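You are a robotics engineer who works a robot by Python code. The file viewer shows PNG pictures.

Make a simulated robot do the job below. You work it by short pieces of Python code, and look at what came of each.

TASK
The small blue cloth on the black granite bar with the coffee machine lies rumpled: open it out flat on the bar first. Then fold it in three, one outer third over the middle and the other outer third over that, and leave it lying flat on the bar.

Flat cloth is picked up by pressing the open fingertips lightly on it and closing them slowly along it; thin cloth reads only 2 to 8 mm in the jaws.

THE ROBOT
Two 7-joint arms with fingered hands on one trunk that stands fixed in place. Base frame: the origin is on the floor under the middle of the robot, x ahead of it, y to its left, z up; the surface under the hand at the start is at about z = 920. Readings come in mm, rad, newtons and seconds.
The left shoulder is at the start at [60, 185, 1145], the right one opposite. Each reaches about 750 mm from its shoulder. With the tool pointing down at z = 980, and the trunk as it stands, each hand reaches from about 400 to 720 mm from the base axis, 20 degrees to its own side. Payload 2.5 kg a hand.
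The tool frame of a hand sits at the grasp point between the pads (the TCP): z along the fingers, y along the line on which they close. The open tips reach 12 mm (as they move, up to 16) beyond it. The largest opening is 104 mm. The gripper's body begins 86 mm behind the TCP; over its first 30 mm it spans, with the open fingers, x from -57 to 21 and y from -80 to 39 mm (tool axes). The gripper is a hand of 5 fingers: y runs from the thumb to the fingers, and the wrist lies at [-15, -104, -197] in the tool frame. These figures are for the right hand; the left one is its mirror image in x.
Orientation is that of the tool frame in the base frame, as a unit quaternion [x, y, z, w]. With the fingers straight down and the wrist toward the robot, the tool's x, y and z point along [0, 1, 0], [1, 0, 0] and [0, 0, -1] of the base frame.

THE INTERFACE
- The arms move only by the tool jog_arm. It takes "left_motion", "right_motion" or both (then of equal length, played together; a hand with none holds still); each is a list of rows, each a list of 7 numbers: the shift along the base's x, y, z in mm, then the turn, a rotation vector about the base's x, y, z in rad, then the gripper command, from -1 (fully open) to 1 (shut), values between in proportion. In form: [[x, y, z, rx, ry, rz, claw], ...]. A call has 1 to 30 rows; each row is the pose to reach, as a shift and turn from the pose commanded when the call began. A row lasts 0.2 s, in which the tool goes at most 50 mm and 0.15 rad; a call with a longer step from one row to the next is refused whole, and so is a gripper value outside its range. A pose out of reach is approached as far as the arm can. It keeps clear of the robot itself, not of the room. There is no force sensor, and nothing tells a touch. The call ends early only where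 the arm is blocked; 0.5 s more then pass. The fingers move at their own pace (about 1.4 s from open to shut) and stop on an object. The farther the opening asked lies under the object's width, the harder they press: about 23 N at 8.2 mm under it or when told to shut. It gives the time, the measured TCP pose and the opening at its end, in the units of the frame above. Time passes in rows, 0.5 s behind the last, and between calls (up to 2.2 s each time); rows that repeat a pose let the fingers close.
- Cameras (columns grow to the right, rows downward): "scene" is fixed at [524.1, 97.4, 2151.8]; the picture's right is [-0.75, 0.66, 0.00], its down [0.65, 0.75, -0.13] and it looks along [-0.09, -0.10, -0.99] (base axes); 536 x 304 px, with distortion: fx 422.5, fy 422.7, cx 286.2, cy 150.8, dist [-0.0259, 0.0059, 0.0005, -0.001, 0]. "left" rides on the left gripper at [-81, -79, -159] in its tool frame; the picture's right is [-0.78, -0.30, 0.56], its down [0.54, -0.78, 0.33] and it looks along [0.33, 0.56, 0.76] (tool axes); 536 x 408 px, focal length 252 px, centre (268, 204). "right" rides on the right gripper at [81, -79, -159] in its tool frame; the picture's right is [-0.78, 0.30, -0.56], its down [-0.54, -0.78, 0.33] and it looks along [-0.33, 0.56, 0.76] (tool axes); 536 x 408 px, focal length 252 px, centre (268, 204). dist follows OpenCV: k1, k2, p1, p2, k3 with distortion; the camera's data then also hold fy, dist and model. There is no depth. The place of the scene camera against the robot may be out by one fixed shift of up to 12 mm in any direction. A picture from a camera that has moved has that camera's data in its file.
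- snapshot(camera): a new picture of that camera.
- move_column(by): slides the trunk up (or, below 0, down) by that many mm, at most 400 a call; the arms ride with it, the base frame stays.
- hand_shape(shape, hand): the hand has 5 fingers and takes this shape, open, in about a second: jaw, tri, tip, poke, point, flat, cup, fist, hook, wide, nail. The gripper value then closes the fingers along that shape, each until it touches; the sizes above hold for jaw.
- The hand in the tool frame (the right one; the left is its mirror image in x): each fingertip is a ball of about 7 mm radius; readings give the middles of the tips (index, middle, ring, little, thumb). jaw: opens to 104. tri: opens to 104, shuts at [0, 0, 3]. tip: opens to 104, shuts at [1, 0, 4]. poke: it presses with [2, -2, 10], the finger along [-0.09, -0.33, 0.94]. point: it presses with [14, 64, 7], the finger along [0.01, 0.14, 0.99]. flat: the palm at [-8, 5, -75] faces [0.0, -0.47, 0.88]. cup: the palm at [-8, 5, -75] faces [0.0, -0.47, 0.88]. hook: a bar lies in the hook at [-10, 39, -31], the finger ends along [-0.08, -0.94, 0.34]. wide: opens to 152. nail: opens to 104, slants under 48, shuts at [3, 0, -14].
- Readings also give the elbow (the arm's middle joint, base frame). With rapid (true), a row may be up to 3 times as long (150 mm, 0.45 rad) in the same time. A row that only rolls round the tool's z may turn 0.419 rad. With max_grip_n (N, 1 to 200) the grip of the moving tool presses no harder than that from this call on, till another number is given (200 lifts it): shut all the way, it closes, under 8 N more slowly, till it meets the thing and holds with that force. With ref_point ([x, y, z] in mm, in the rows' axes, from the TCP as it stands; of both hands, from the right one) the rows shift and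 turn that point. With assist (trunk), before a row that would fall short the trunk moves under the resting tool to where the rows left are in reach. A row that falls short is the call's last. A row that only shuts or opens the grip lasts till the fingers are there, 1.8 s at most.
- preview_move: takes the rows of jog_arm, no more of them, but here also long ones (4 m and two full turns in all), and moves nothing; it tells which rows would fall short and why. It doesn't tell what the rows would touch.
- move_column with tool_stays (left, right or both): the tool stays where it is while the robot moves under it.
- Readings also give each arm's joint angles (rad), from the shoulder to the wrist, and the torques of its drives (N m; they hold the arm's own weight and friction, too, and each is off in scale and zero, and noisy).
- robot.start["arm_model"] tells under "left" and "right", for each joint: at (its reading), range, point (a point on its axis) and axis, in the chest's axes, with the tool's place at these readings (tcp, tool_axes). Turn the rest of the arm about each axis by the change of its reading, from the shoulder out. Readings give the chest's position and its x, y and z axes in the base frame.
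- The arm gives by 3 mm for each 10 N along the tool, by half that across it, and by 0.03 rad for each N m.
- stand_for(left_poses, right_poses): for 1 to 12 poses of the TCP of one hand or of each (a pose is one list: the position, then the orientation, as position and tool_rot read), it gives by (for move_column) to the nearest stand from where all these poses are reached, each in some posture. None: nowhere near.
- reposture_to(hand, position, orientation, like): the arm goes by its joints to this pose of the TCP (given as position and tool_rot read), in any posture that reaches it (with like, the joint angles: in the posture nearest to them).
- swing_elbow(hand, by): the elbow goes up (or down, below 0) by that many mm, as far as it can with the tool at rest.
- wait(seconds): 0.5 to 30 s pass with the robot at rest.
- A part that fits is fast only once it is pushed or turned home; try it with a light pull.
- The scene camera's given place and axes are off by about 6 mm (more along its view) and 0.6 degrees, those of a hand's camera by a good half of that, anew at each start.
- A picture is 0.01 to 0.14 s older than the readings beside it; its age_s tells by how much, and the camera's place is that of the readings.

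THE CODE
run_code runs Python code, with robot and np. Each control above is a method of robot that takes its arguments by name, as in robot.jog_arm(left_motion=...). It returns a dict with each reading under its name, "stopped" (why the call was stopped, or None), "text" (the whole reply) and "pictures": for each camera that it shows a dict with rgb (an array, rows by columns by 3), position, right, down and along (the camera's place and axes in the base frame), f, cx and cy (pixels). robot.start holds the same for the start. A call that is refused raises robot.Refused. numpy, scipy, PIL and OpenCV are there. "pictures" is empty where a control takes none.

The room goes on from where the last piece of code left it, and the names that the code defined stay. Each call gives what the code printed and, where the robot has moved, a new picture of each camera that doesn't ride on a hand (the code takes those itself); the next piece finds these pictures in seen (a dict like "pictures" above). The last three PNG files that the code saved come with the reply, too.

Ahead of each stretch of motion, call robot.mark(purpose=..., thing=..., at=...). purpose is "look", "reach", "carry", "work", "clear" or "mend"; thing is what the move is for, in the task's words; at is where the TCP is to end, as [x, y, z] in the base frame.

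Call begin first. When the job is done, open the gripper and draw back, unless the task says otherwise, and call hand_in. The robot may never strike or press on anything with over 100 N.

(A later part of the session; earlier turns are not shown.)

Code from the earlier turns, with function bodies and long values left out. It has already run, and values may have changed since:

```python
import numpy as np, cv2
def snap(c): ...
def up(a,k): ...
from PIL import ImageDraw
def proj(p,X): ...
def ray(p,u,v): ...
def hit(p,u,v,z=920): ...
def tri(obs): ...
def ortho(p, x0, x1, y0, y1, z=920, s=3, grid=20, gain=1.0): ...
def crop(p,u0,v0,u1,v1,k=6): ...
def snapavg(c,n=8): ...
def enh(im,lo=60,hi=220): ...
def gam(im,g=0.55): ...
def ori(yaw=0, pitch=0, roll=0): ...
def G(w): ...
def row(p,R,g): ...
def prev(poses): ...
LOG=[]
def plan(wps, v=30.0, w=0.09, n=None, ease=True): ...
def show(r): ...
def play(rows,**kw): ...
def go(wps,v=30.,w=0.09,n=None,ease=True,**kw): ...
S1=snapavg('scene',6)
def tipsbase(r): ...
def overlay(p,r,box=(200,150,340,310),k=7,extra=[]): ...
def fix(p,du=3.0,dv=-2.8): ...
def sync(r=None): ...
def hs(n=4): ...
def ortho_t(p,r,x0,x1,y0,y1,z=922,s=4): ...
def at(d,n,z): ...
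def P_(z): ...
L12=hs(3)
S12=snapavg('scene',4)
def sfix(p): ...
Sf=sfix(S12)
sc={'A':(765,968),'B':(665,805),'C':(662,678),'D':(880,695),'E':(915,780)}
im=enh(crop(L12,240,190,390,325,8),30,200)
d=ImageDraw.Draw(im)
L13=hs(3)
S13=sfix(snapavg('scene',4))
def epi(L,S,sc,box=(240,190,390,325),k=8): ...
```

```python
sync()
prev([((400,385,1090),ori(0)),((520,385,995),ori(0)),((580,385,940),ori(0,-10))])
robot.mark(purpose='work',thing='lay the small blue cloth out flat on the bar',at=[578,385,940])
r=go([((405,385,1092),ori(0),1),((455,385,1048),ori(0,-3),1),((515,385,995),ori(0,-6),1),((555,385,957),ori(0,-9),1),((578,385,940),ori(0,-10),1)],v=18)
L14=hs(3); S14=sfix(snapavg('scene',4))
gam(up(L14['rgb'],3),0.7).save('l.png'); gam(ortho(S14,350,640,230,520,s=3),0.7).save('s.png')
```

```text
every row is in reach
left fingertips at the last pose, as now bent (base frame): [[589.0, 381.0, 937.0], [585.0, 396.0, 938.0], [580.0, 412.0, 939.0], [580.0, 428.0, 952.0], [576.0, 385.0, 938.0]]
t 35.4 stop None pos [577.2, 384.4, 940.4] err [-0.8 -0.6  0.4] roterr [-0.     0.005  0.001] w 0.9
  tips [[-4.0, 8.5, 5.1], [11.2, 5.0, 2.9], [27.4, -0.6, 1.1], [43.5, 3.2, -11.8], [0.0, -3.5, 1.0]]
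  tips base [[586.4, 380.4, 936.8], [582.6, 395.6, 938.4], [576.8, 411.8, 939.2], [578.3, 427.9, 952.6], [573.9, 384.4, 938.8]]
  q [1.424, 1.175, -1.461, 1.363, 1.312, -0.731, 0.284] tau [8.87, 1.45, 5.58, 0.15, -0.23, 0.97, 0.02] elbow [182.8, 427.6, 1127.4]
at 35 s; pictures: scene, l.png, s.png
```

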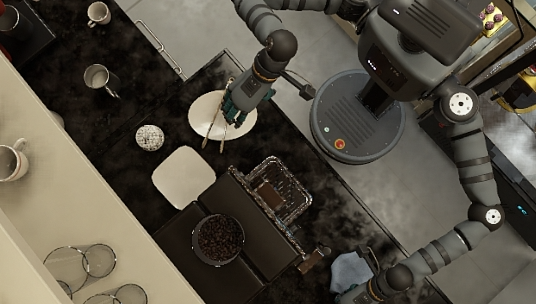

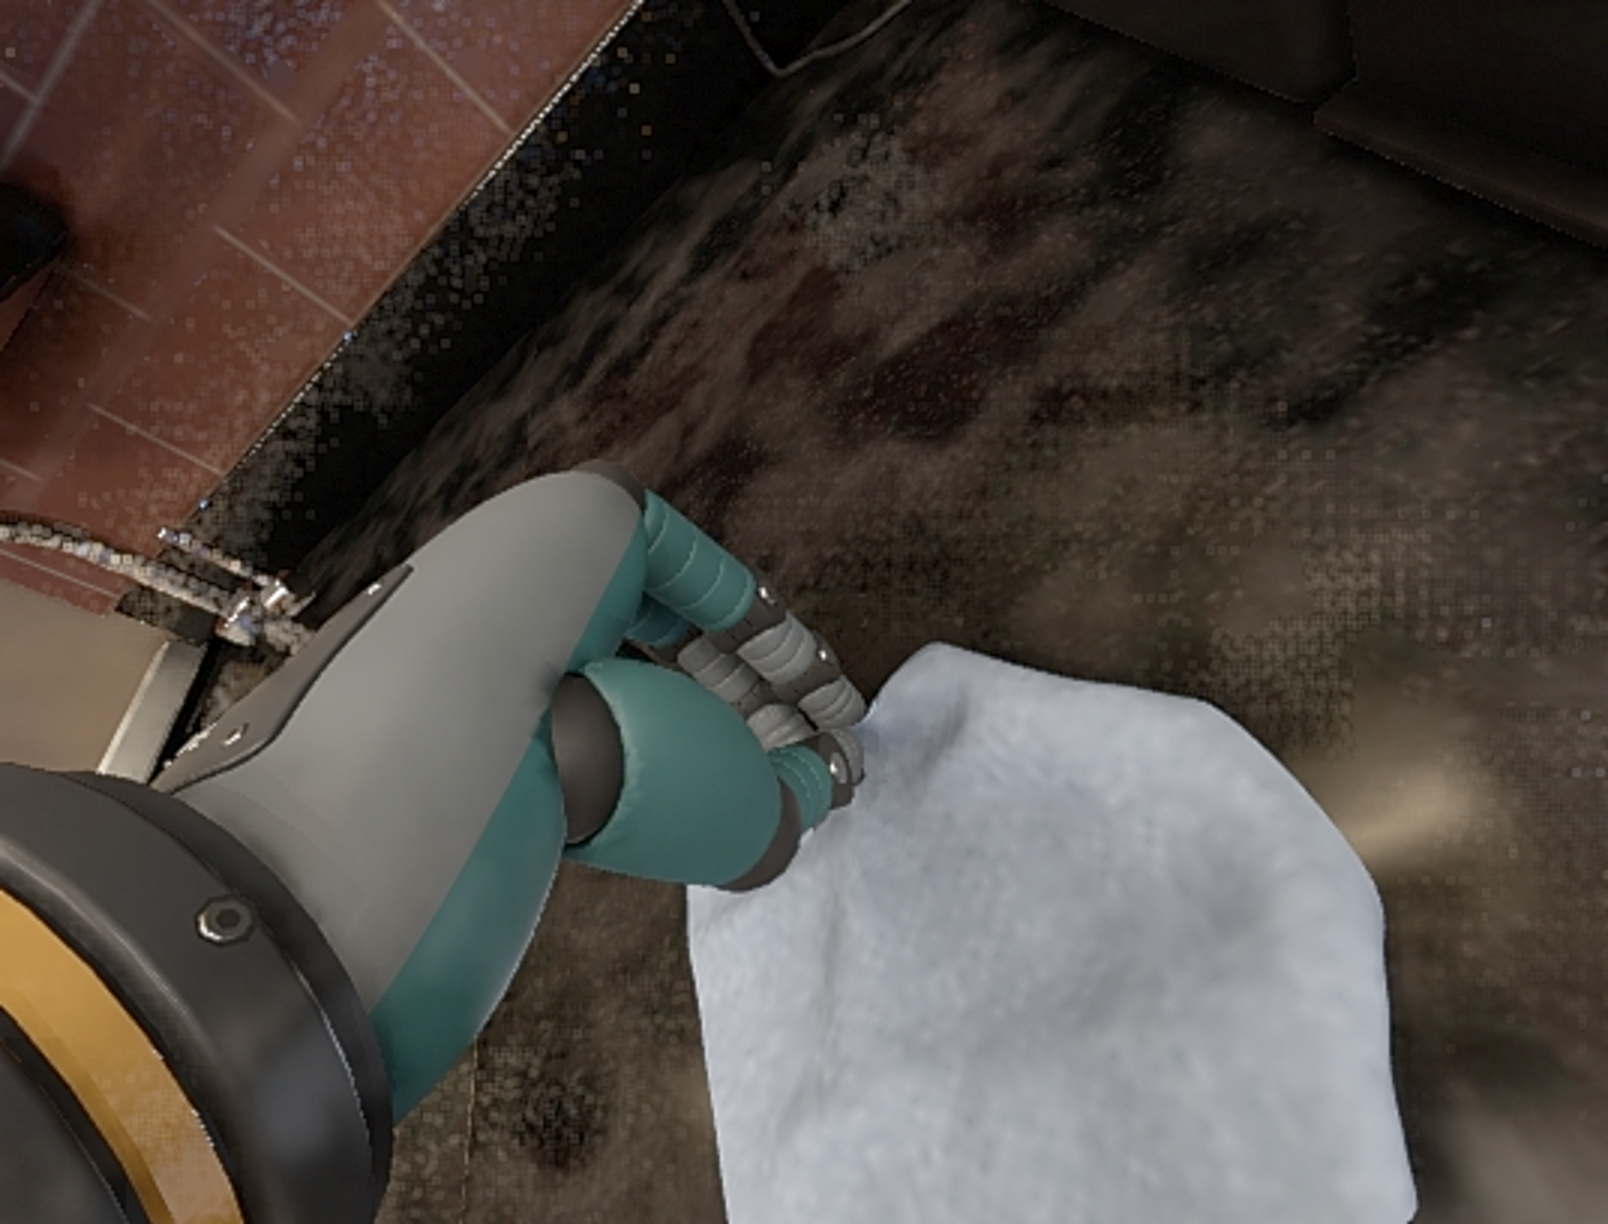

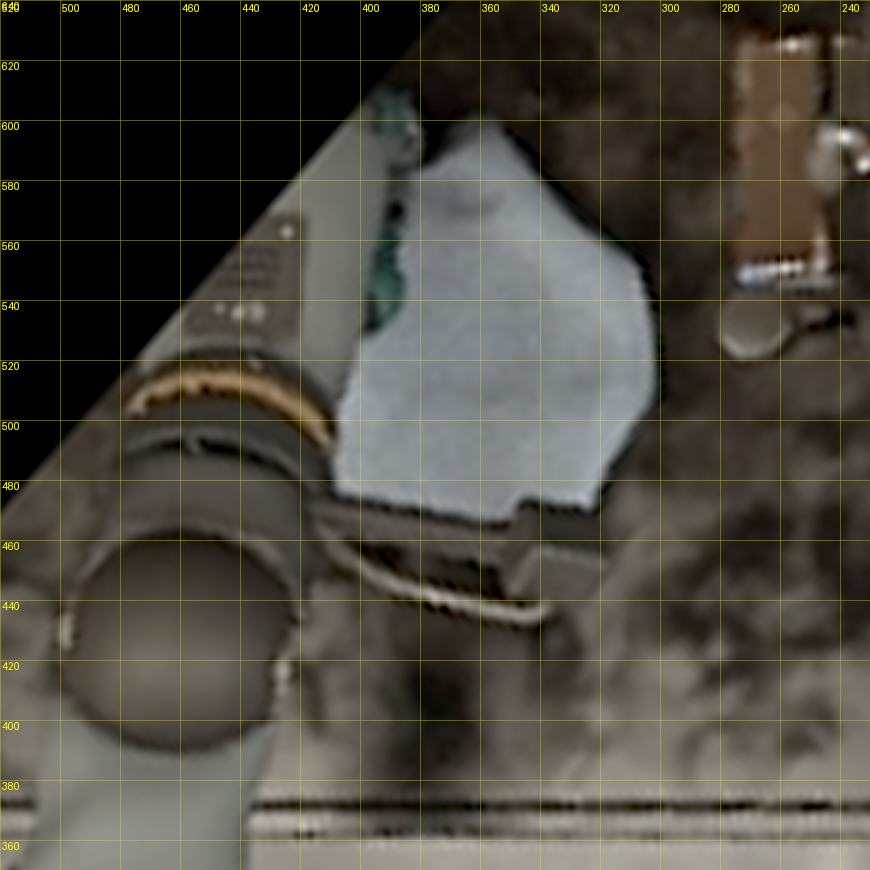

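```python
ortho_t(L14,LOG[-1],400,640,260,500,z=926).save('l.png'); gam(crop(S14,300,220,420,304,10)).save('s.png')
```

```text
at 35 s; pictures: l.png, s.png
```

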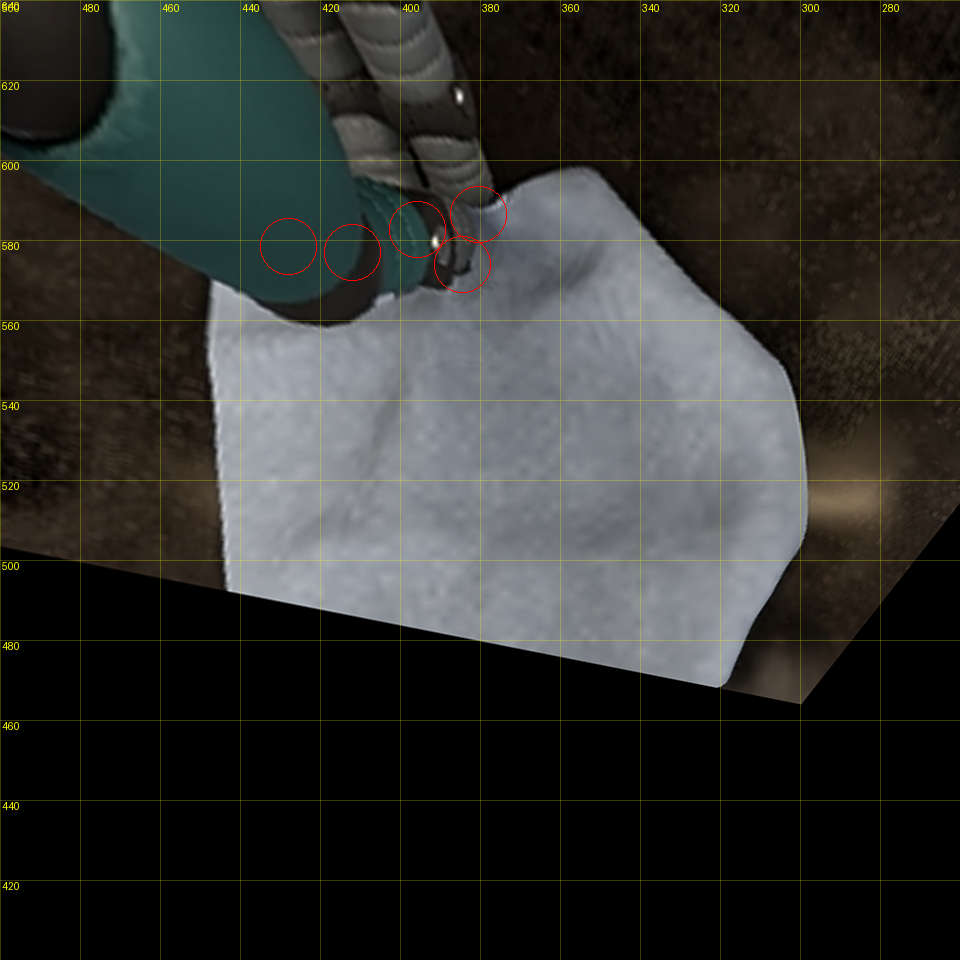

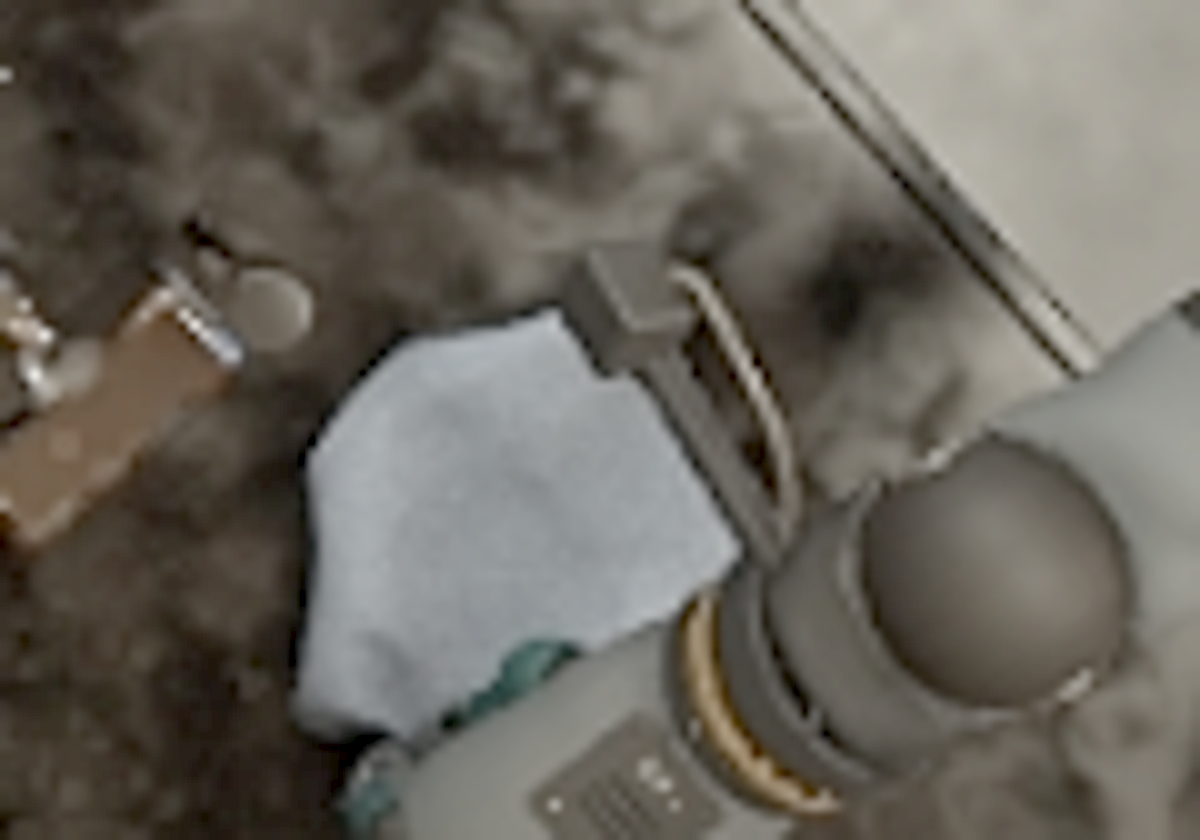

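```python
import time
sync()
robot.mark(purpose='mend',thing='free the tucked corner of the small blue cloth',at=[555,395,990])
r=go([((570,387,968),ori(0,-10),1),((555,395,990),ori(5,-10,5),1)],v=14)
L15=hs(3); S15=sfix(snapavg('scene',4))
gam(up(L15['rgb'],3),0.7).save('l.png'); gam(ortho(S15,350,640,230,520,s=3),0.7).save('s.png')
```

```text
t 36.8 stop None pos [555.5, 396.6, 990.3] err [0.5 1.6 0.3] roterr [-0.003  0.002  0.002] w 0.9
  tips [[-4.0, 8.5, 5.1], [11.2, 5.0, 2.9], [27.4, -0.6, 1.1], [43.5, 3.2, -11.8], [0.0, -3.5, 1.0]]
  tips base [[565.1, 393.9, 986.4], [559.7, 408.4, 989.2], [552.3, 423.8, 991.4], [552.2, 438.8, 1006.1], [552.2, 396.4, 988.7]]
  q [1.529, 1.241, -1.429, 1.531, 1.133, -0.946, 0.469] tau [8.78, -0.22, 5.95, -0.68, -0.28, 0.68, -0.07] elbow [167.9, 436.0, 1144.8]
at 37 s; pictures: scene, l.png, s.png
```

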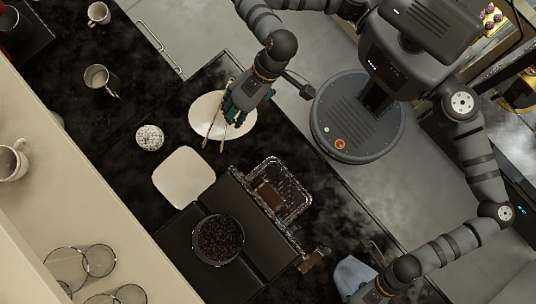

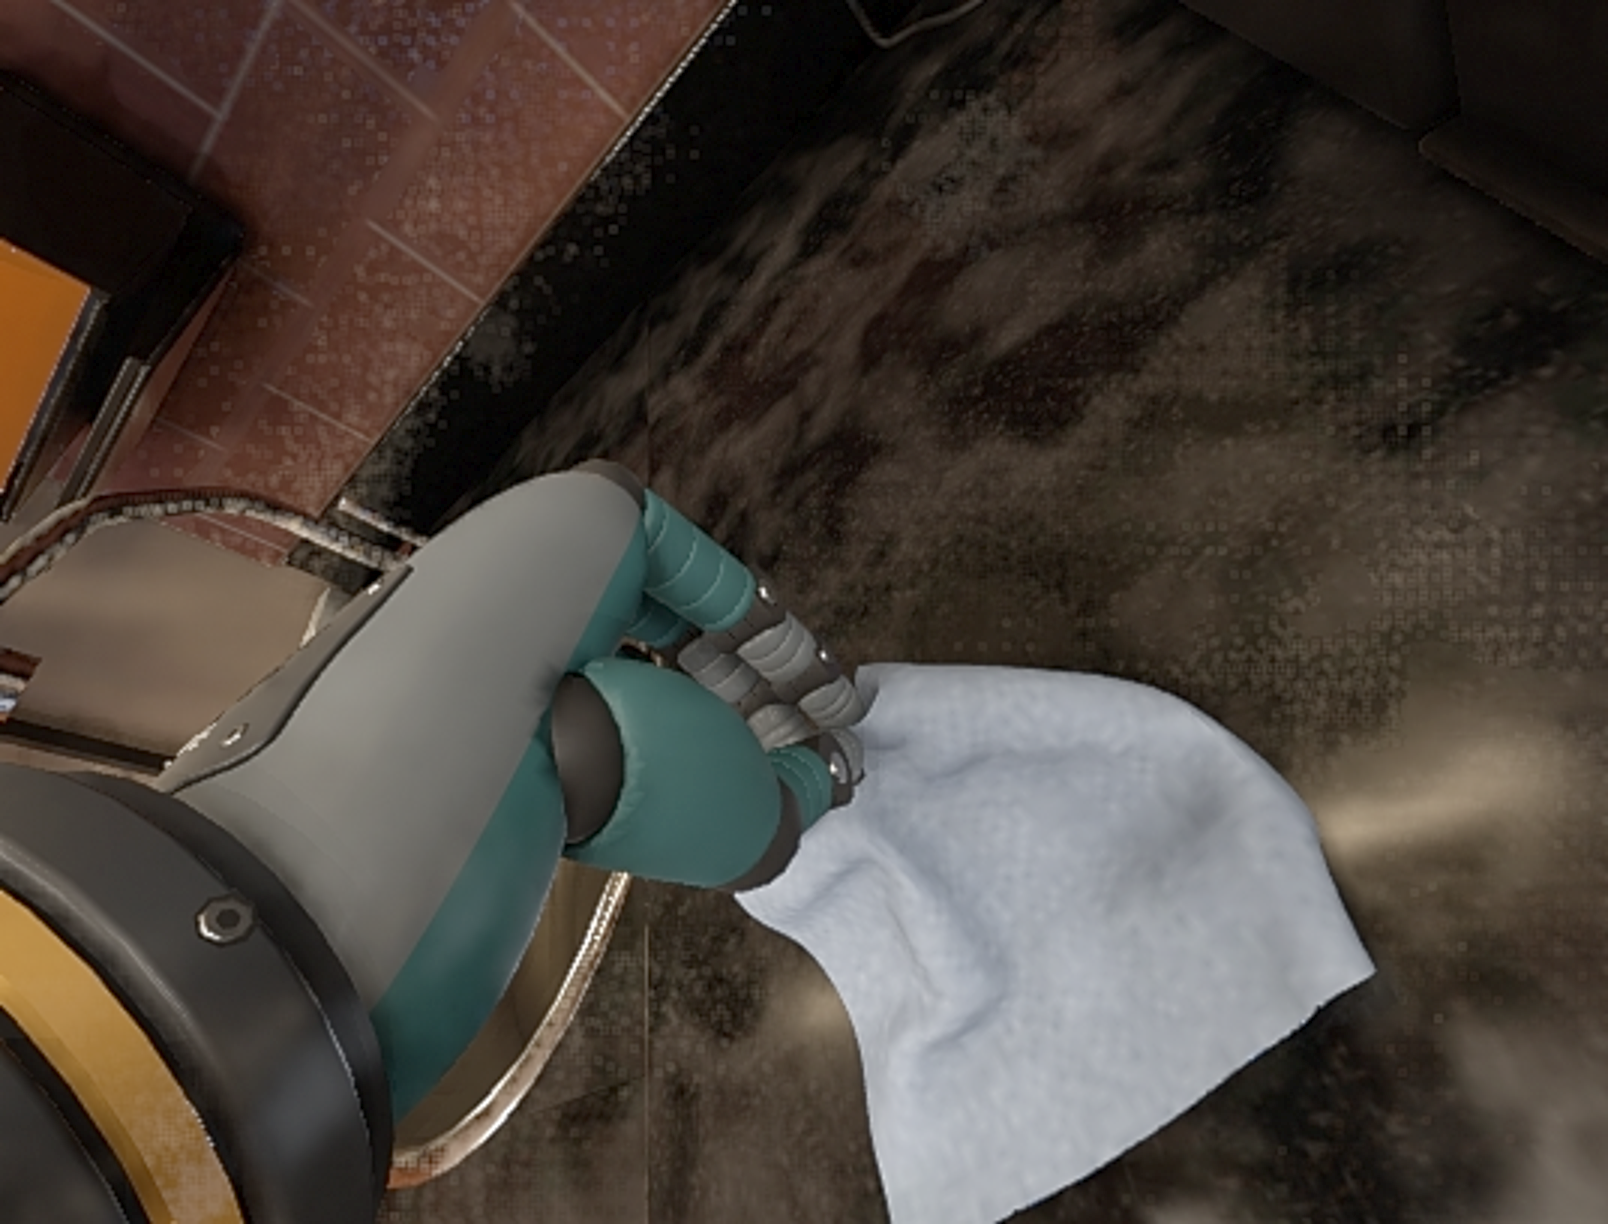

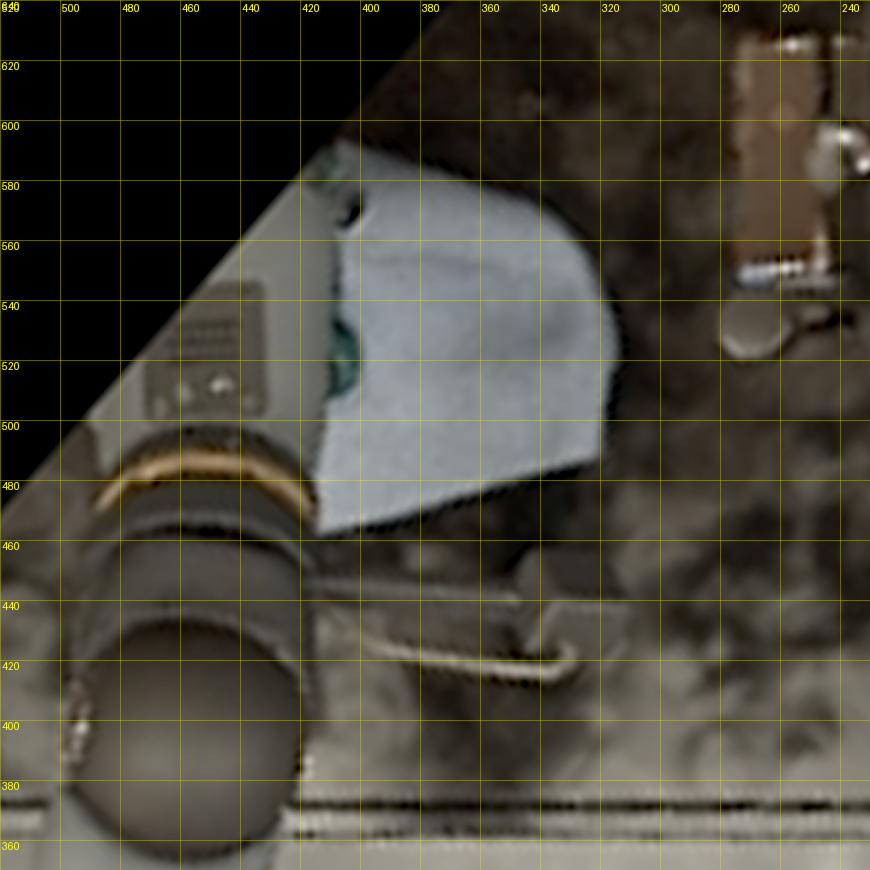

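```python
ortho_t(L15,LOG[-1],400,640,260,500,z=923).save('l.png'); enh(crop(L15,235,210,475,408,6),20,210).save('r.png')
import importlib, os, shutil
print(os.cpu_count(),[m for m in ['numba','torch','jax','matplotlib','cffi'] if importlib.util.find_spec(m)],shutil.which('gcc'),shutil.which('cc'))
```

```text
2 [] None None
at 37 s; pictures: l.png, r.png
```

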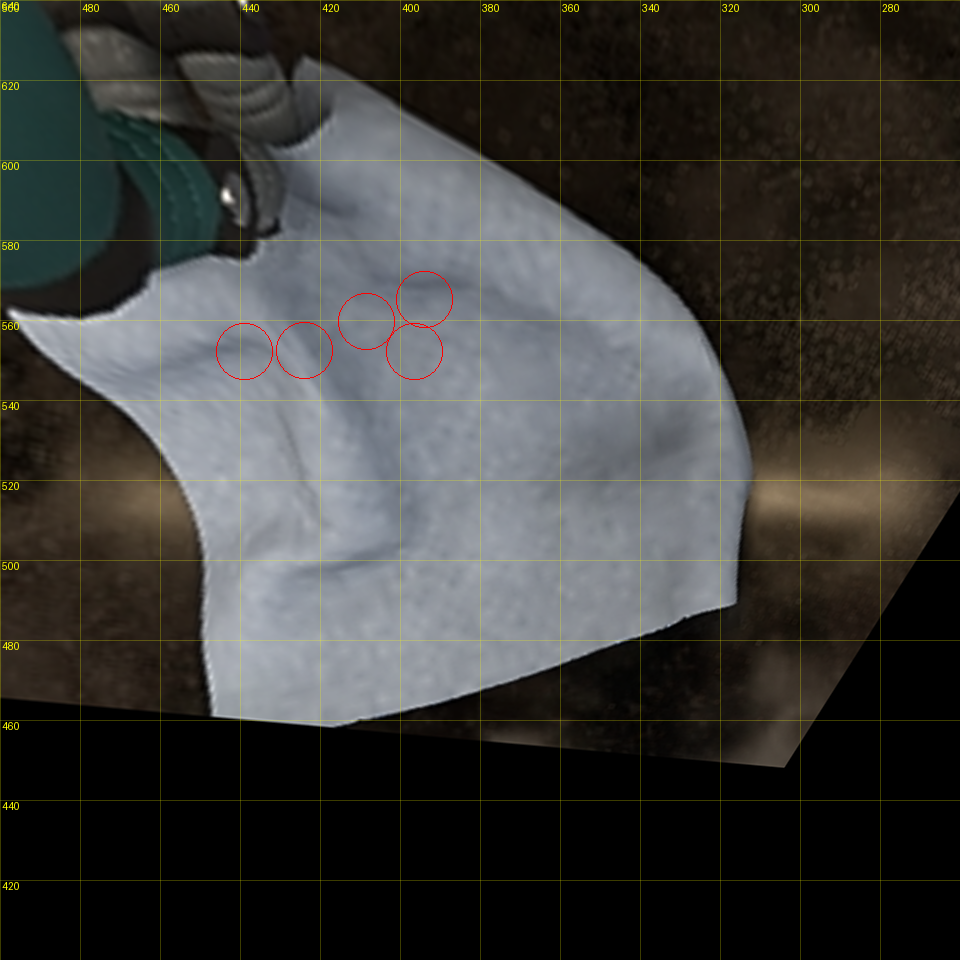

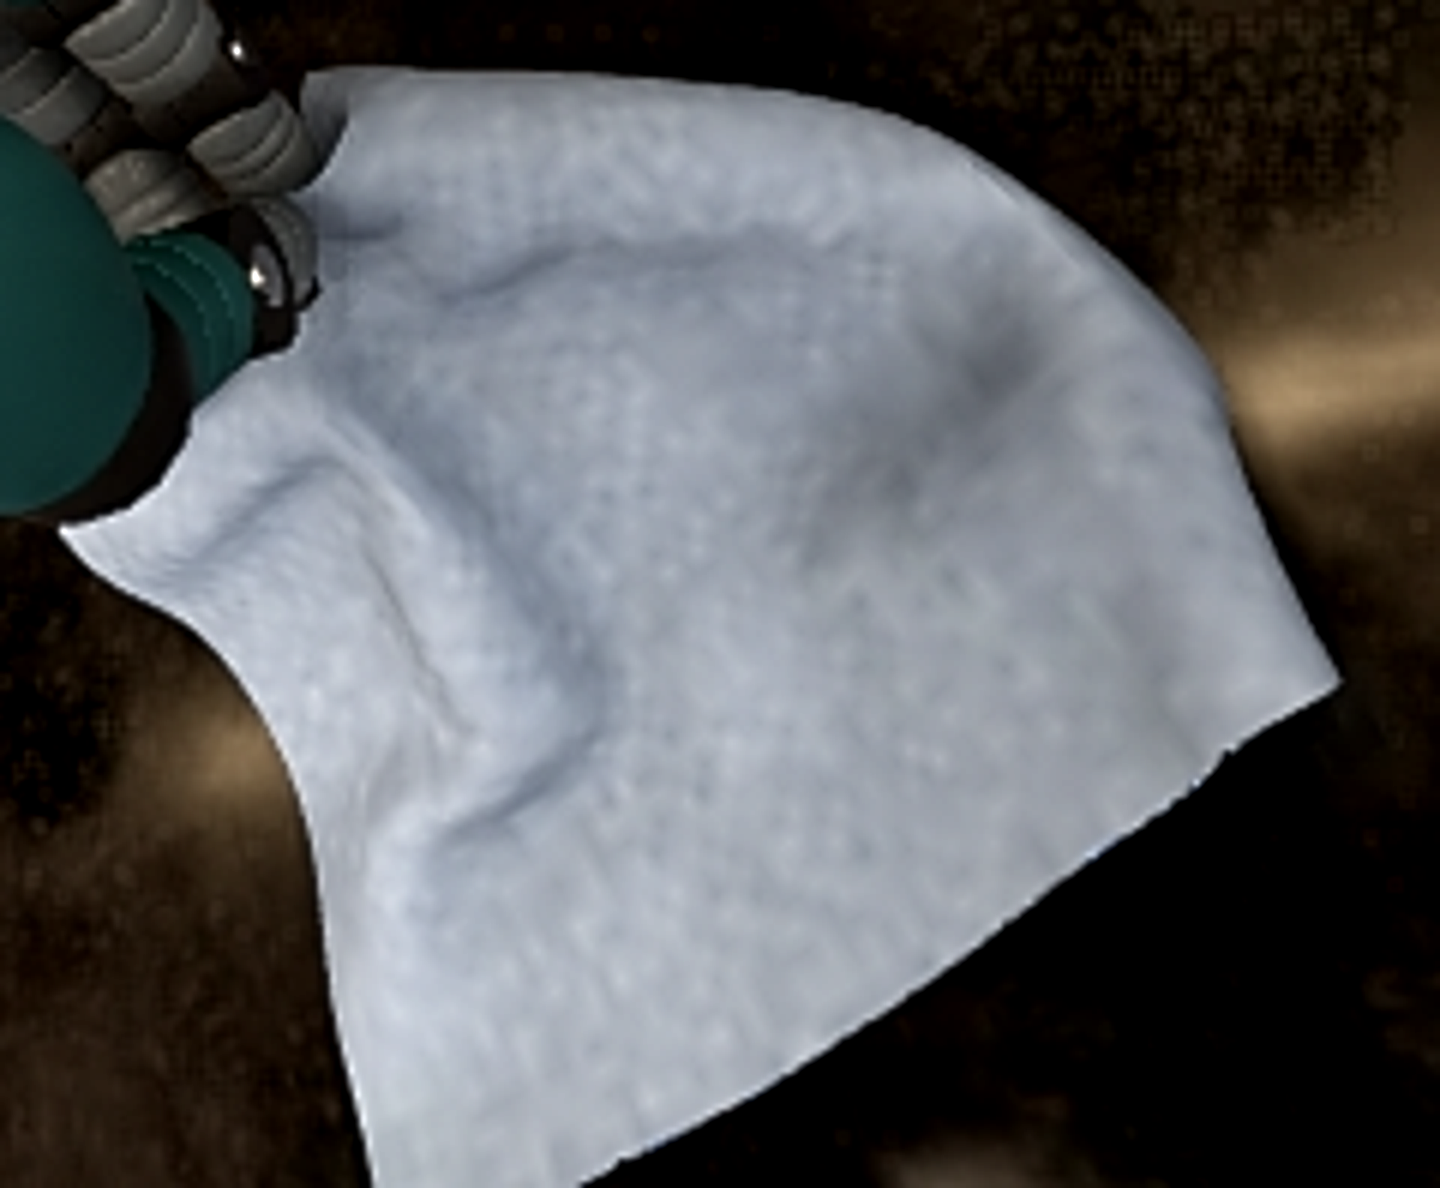

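```python
sync()
r=go([((556,425,990),ori(12,-10,7),1),((548,465,978),ori(20,-10,8),1)],v=14)
L16=hs(3); S16=sfix(snapavg('scene',4))
gam(up(L16['rgb'],3),0.7).save('l.png'); gam(ortho(S16,350,640,270,560,s=3),0.7).save('s.png')
```

```text
t 39.1 stop None pos [548.7, 464.8, 976.4] err [ 0.7 -0.2 -1.6] roterr [-0.003 -0.001  0.002] w 0.9
  tips [[-4.0, 8.5, 5.1], [11.2, 5.0, 2.9], [27.4, -0.6, 1.1], [43.5, 3.2, -11.8], [0.0, -3.5, 1.0]]
  tips base [[558.6, 464.9, 972.4], [549.6, 477.4, 975.9], [538.3, 490.1, 978.9], [534.5, 503.8, 994.3], [545.6, 463.8, 974.8]]
  q [1.497, 1.243, -1.433, 1.44, 0.949, -1.018, 0.665] tau [8.19, 0.83, 5.33, 0.31, -0.58, 0.68, -0.02] elbow [167.8, 433.5, 1139.6]
at 39 s; pictures: scene, l.png, s.png
```

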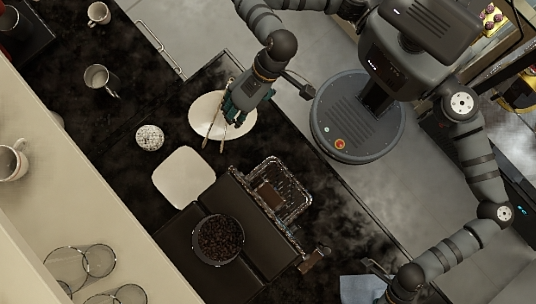

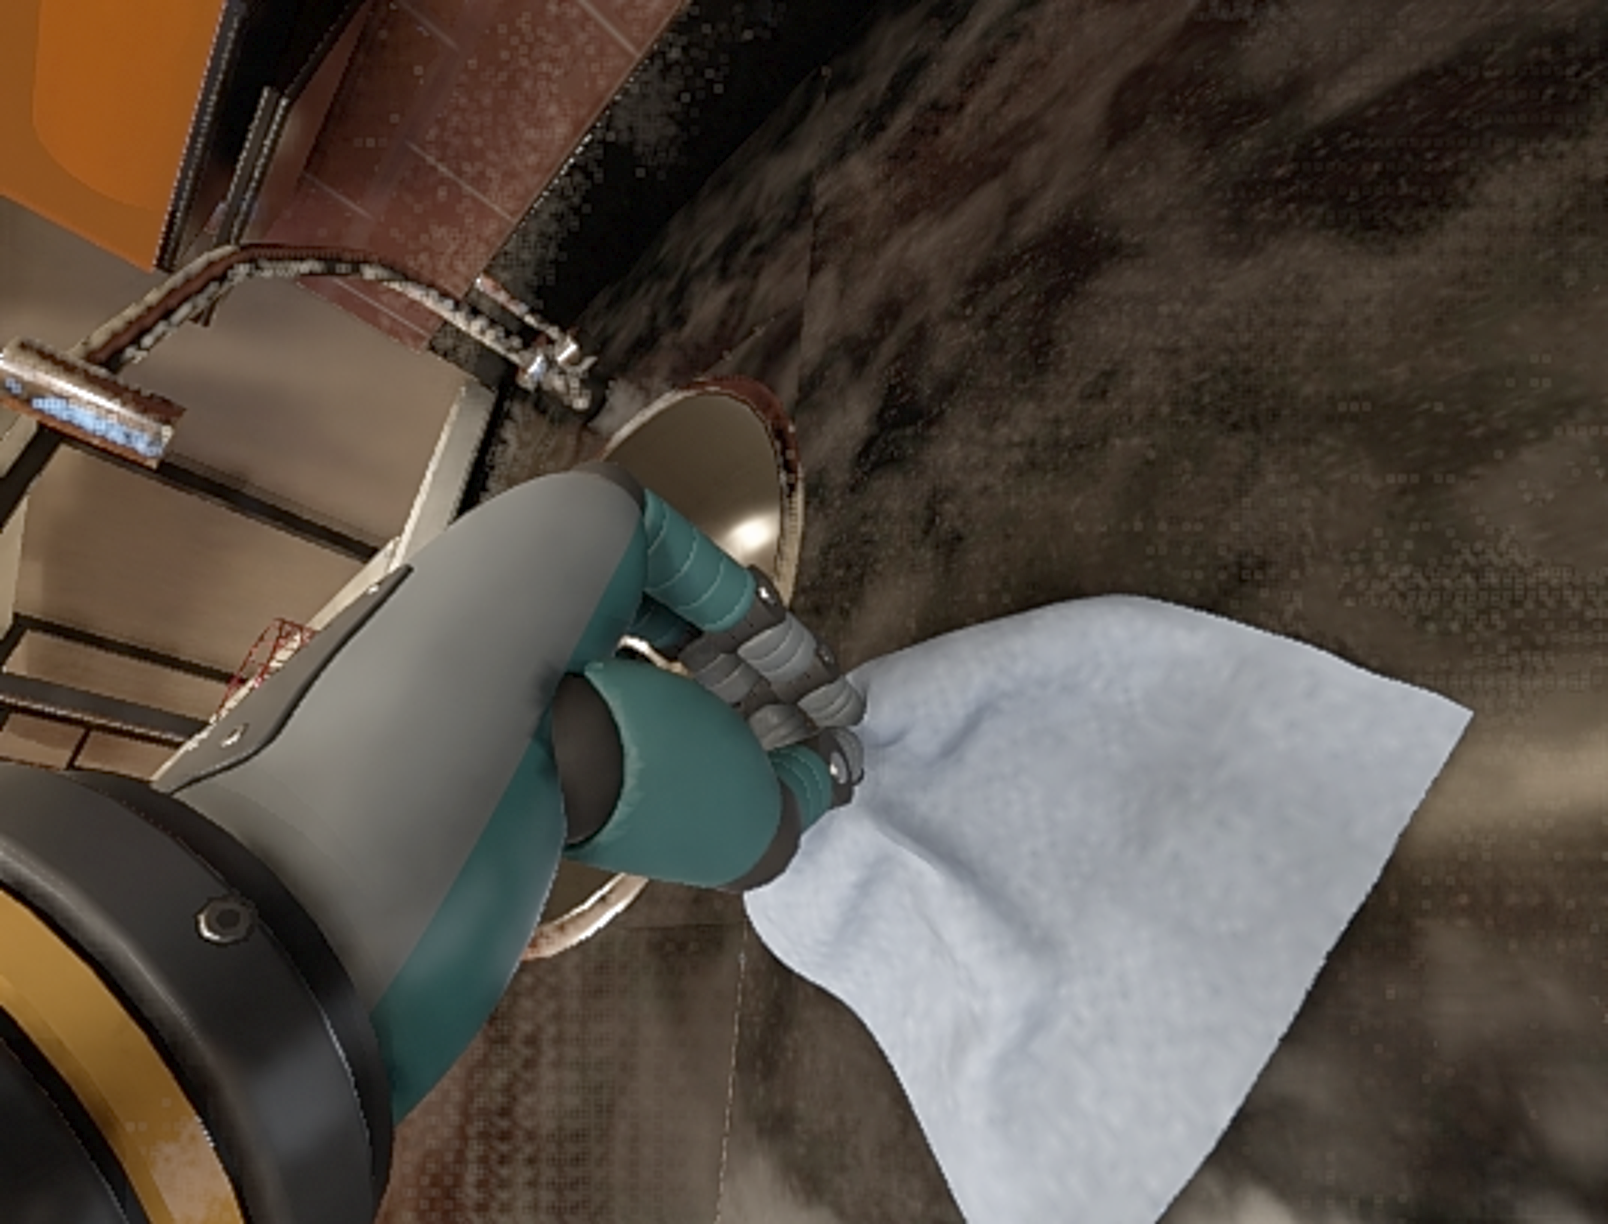

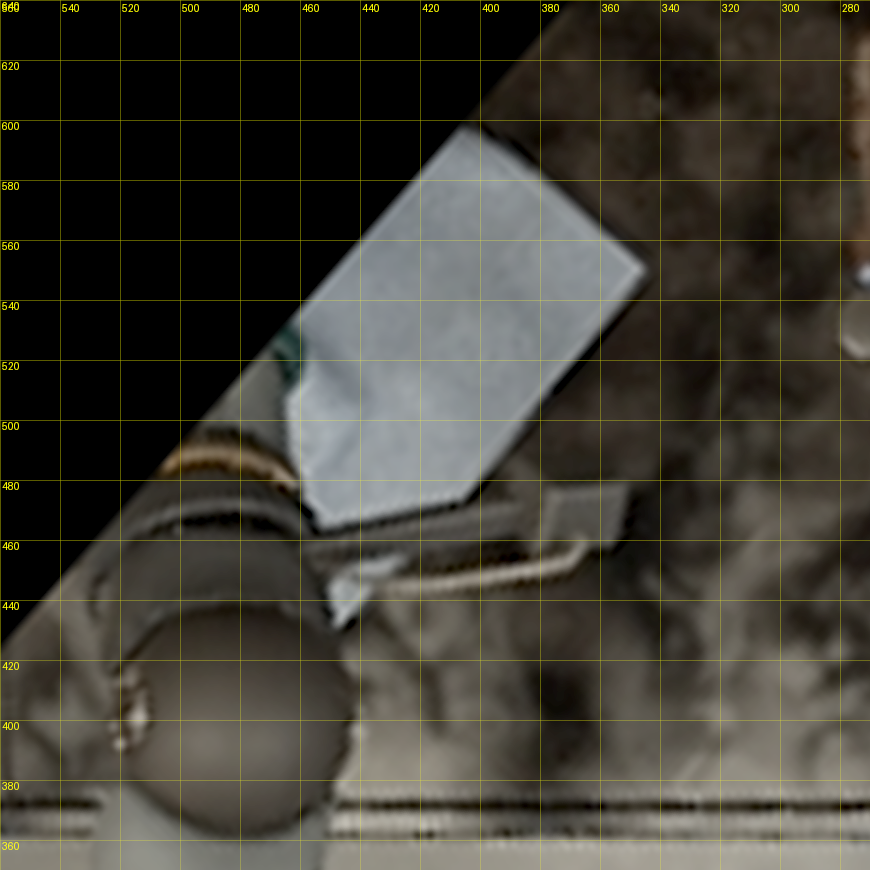

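```python
ortho_t(L16,LOG[-1],400,720,300,620,z=923,s=3).save('l.png'); enh(crop(L16,235,185,500,408,5),20,210).save('r.png')
print('spout',tri([(L16,165/3,440/3),(L12,103/3,685/3)]))
print('spout2',tri([(L16,165/3,440/3),(L15,5/3,700/3)]))
for u,v in [(800,500),(790,590),(640,900),(540,950),(720,380)]: print(hit(L16,u/3,v/3).round())
```

```text
spout (array([ 697.23683984,  746.49114981, 1135.44363305]), [array([0.1, 0.8]), array([-0.1, -0.7])])
spout2 (array([ 714.52335555,  784.31339527, 1138.84425895]), [array([-1.1,  1.6]), array([ 1.3, -1.8])])
[694. 545. 920.]
[647. 546. 920.]
[524. 621. 920.]
[504. 699. 920.]
[825. 629. 920.]
at 39 s; pictures: l.png, r.png
```

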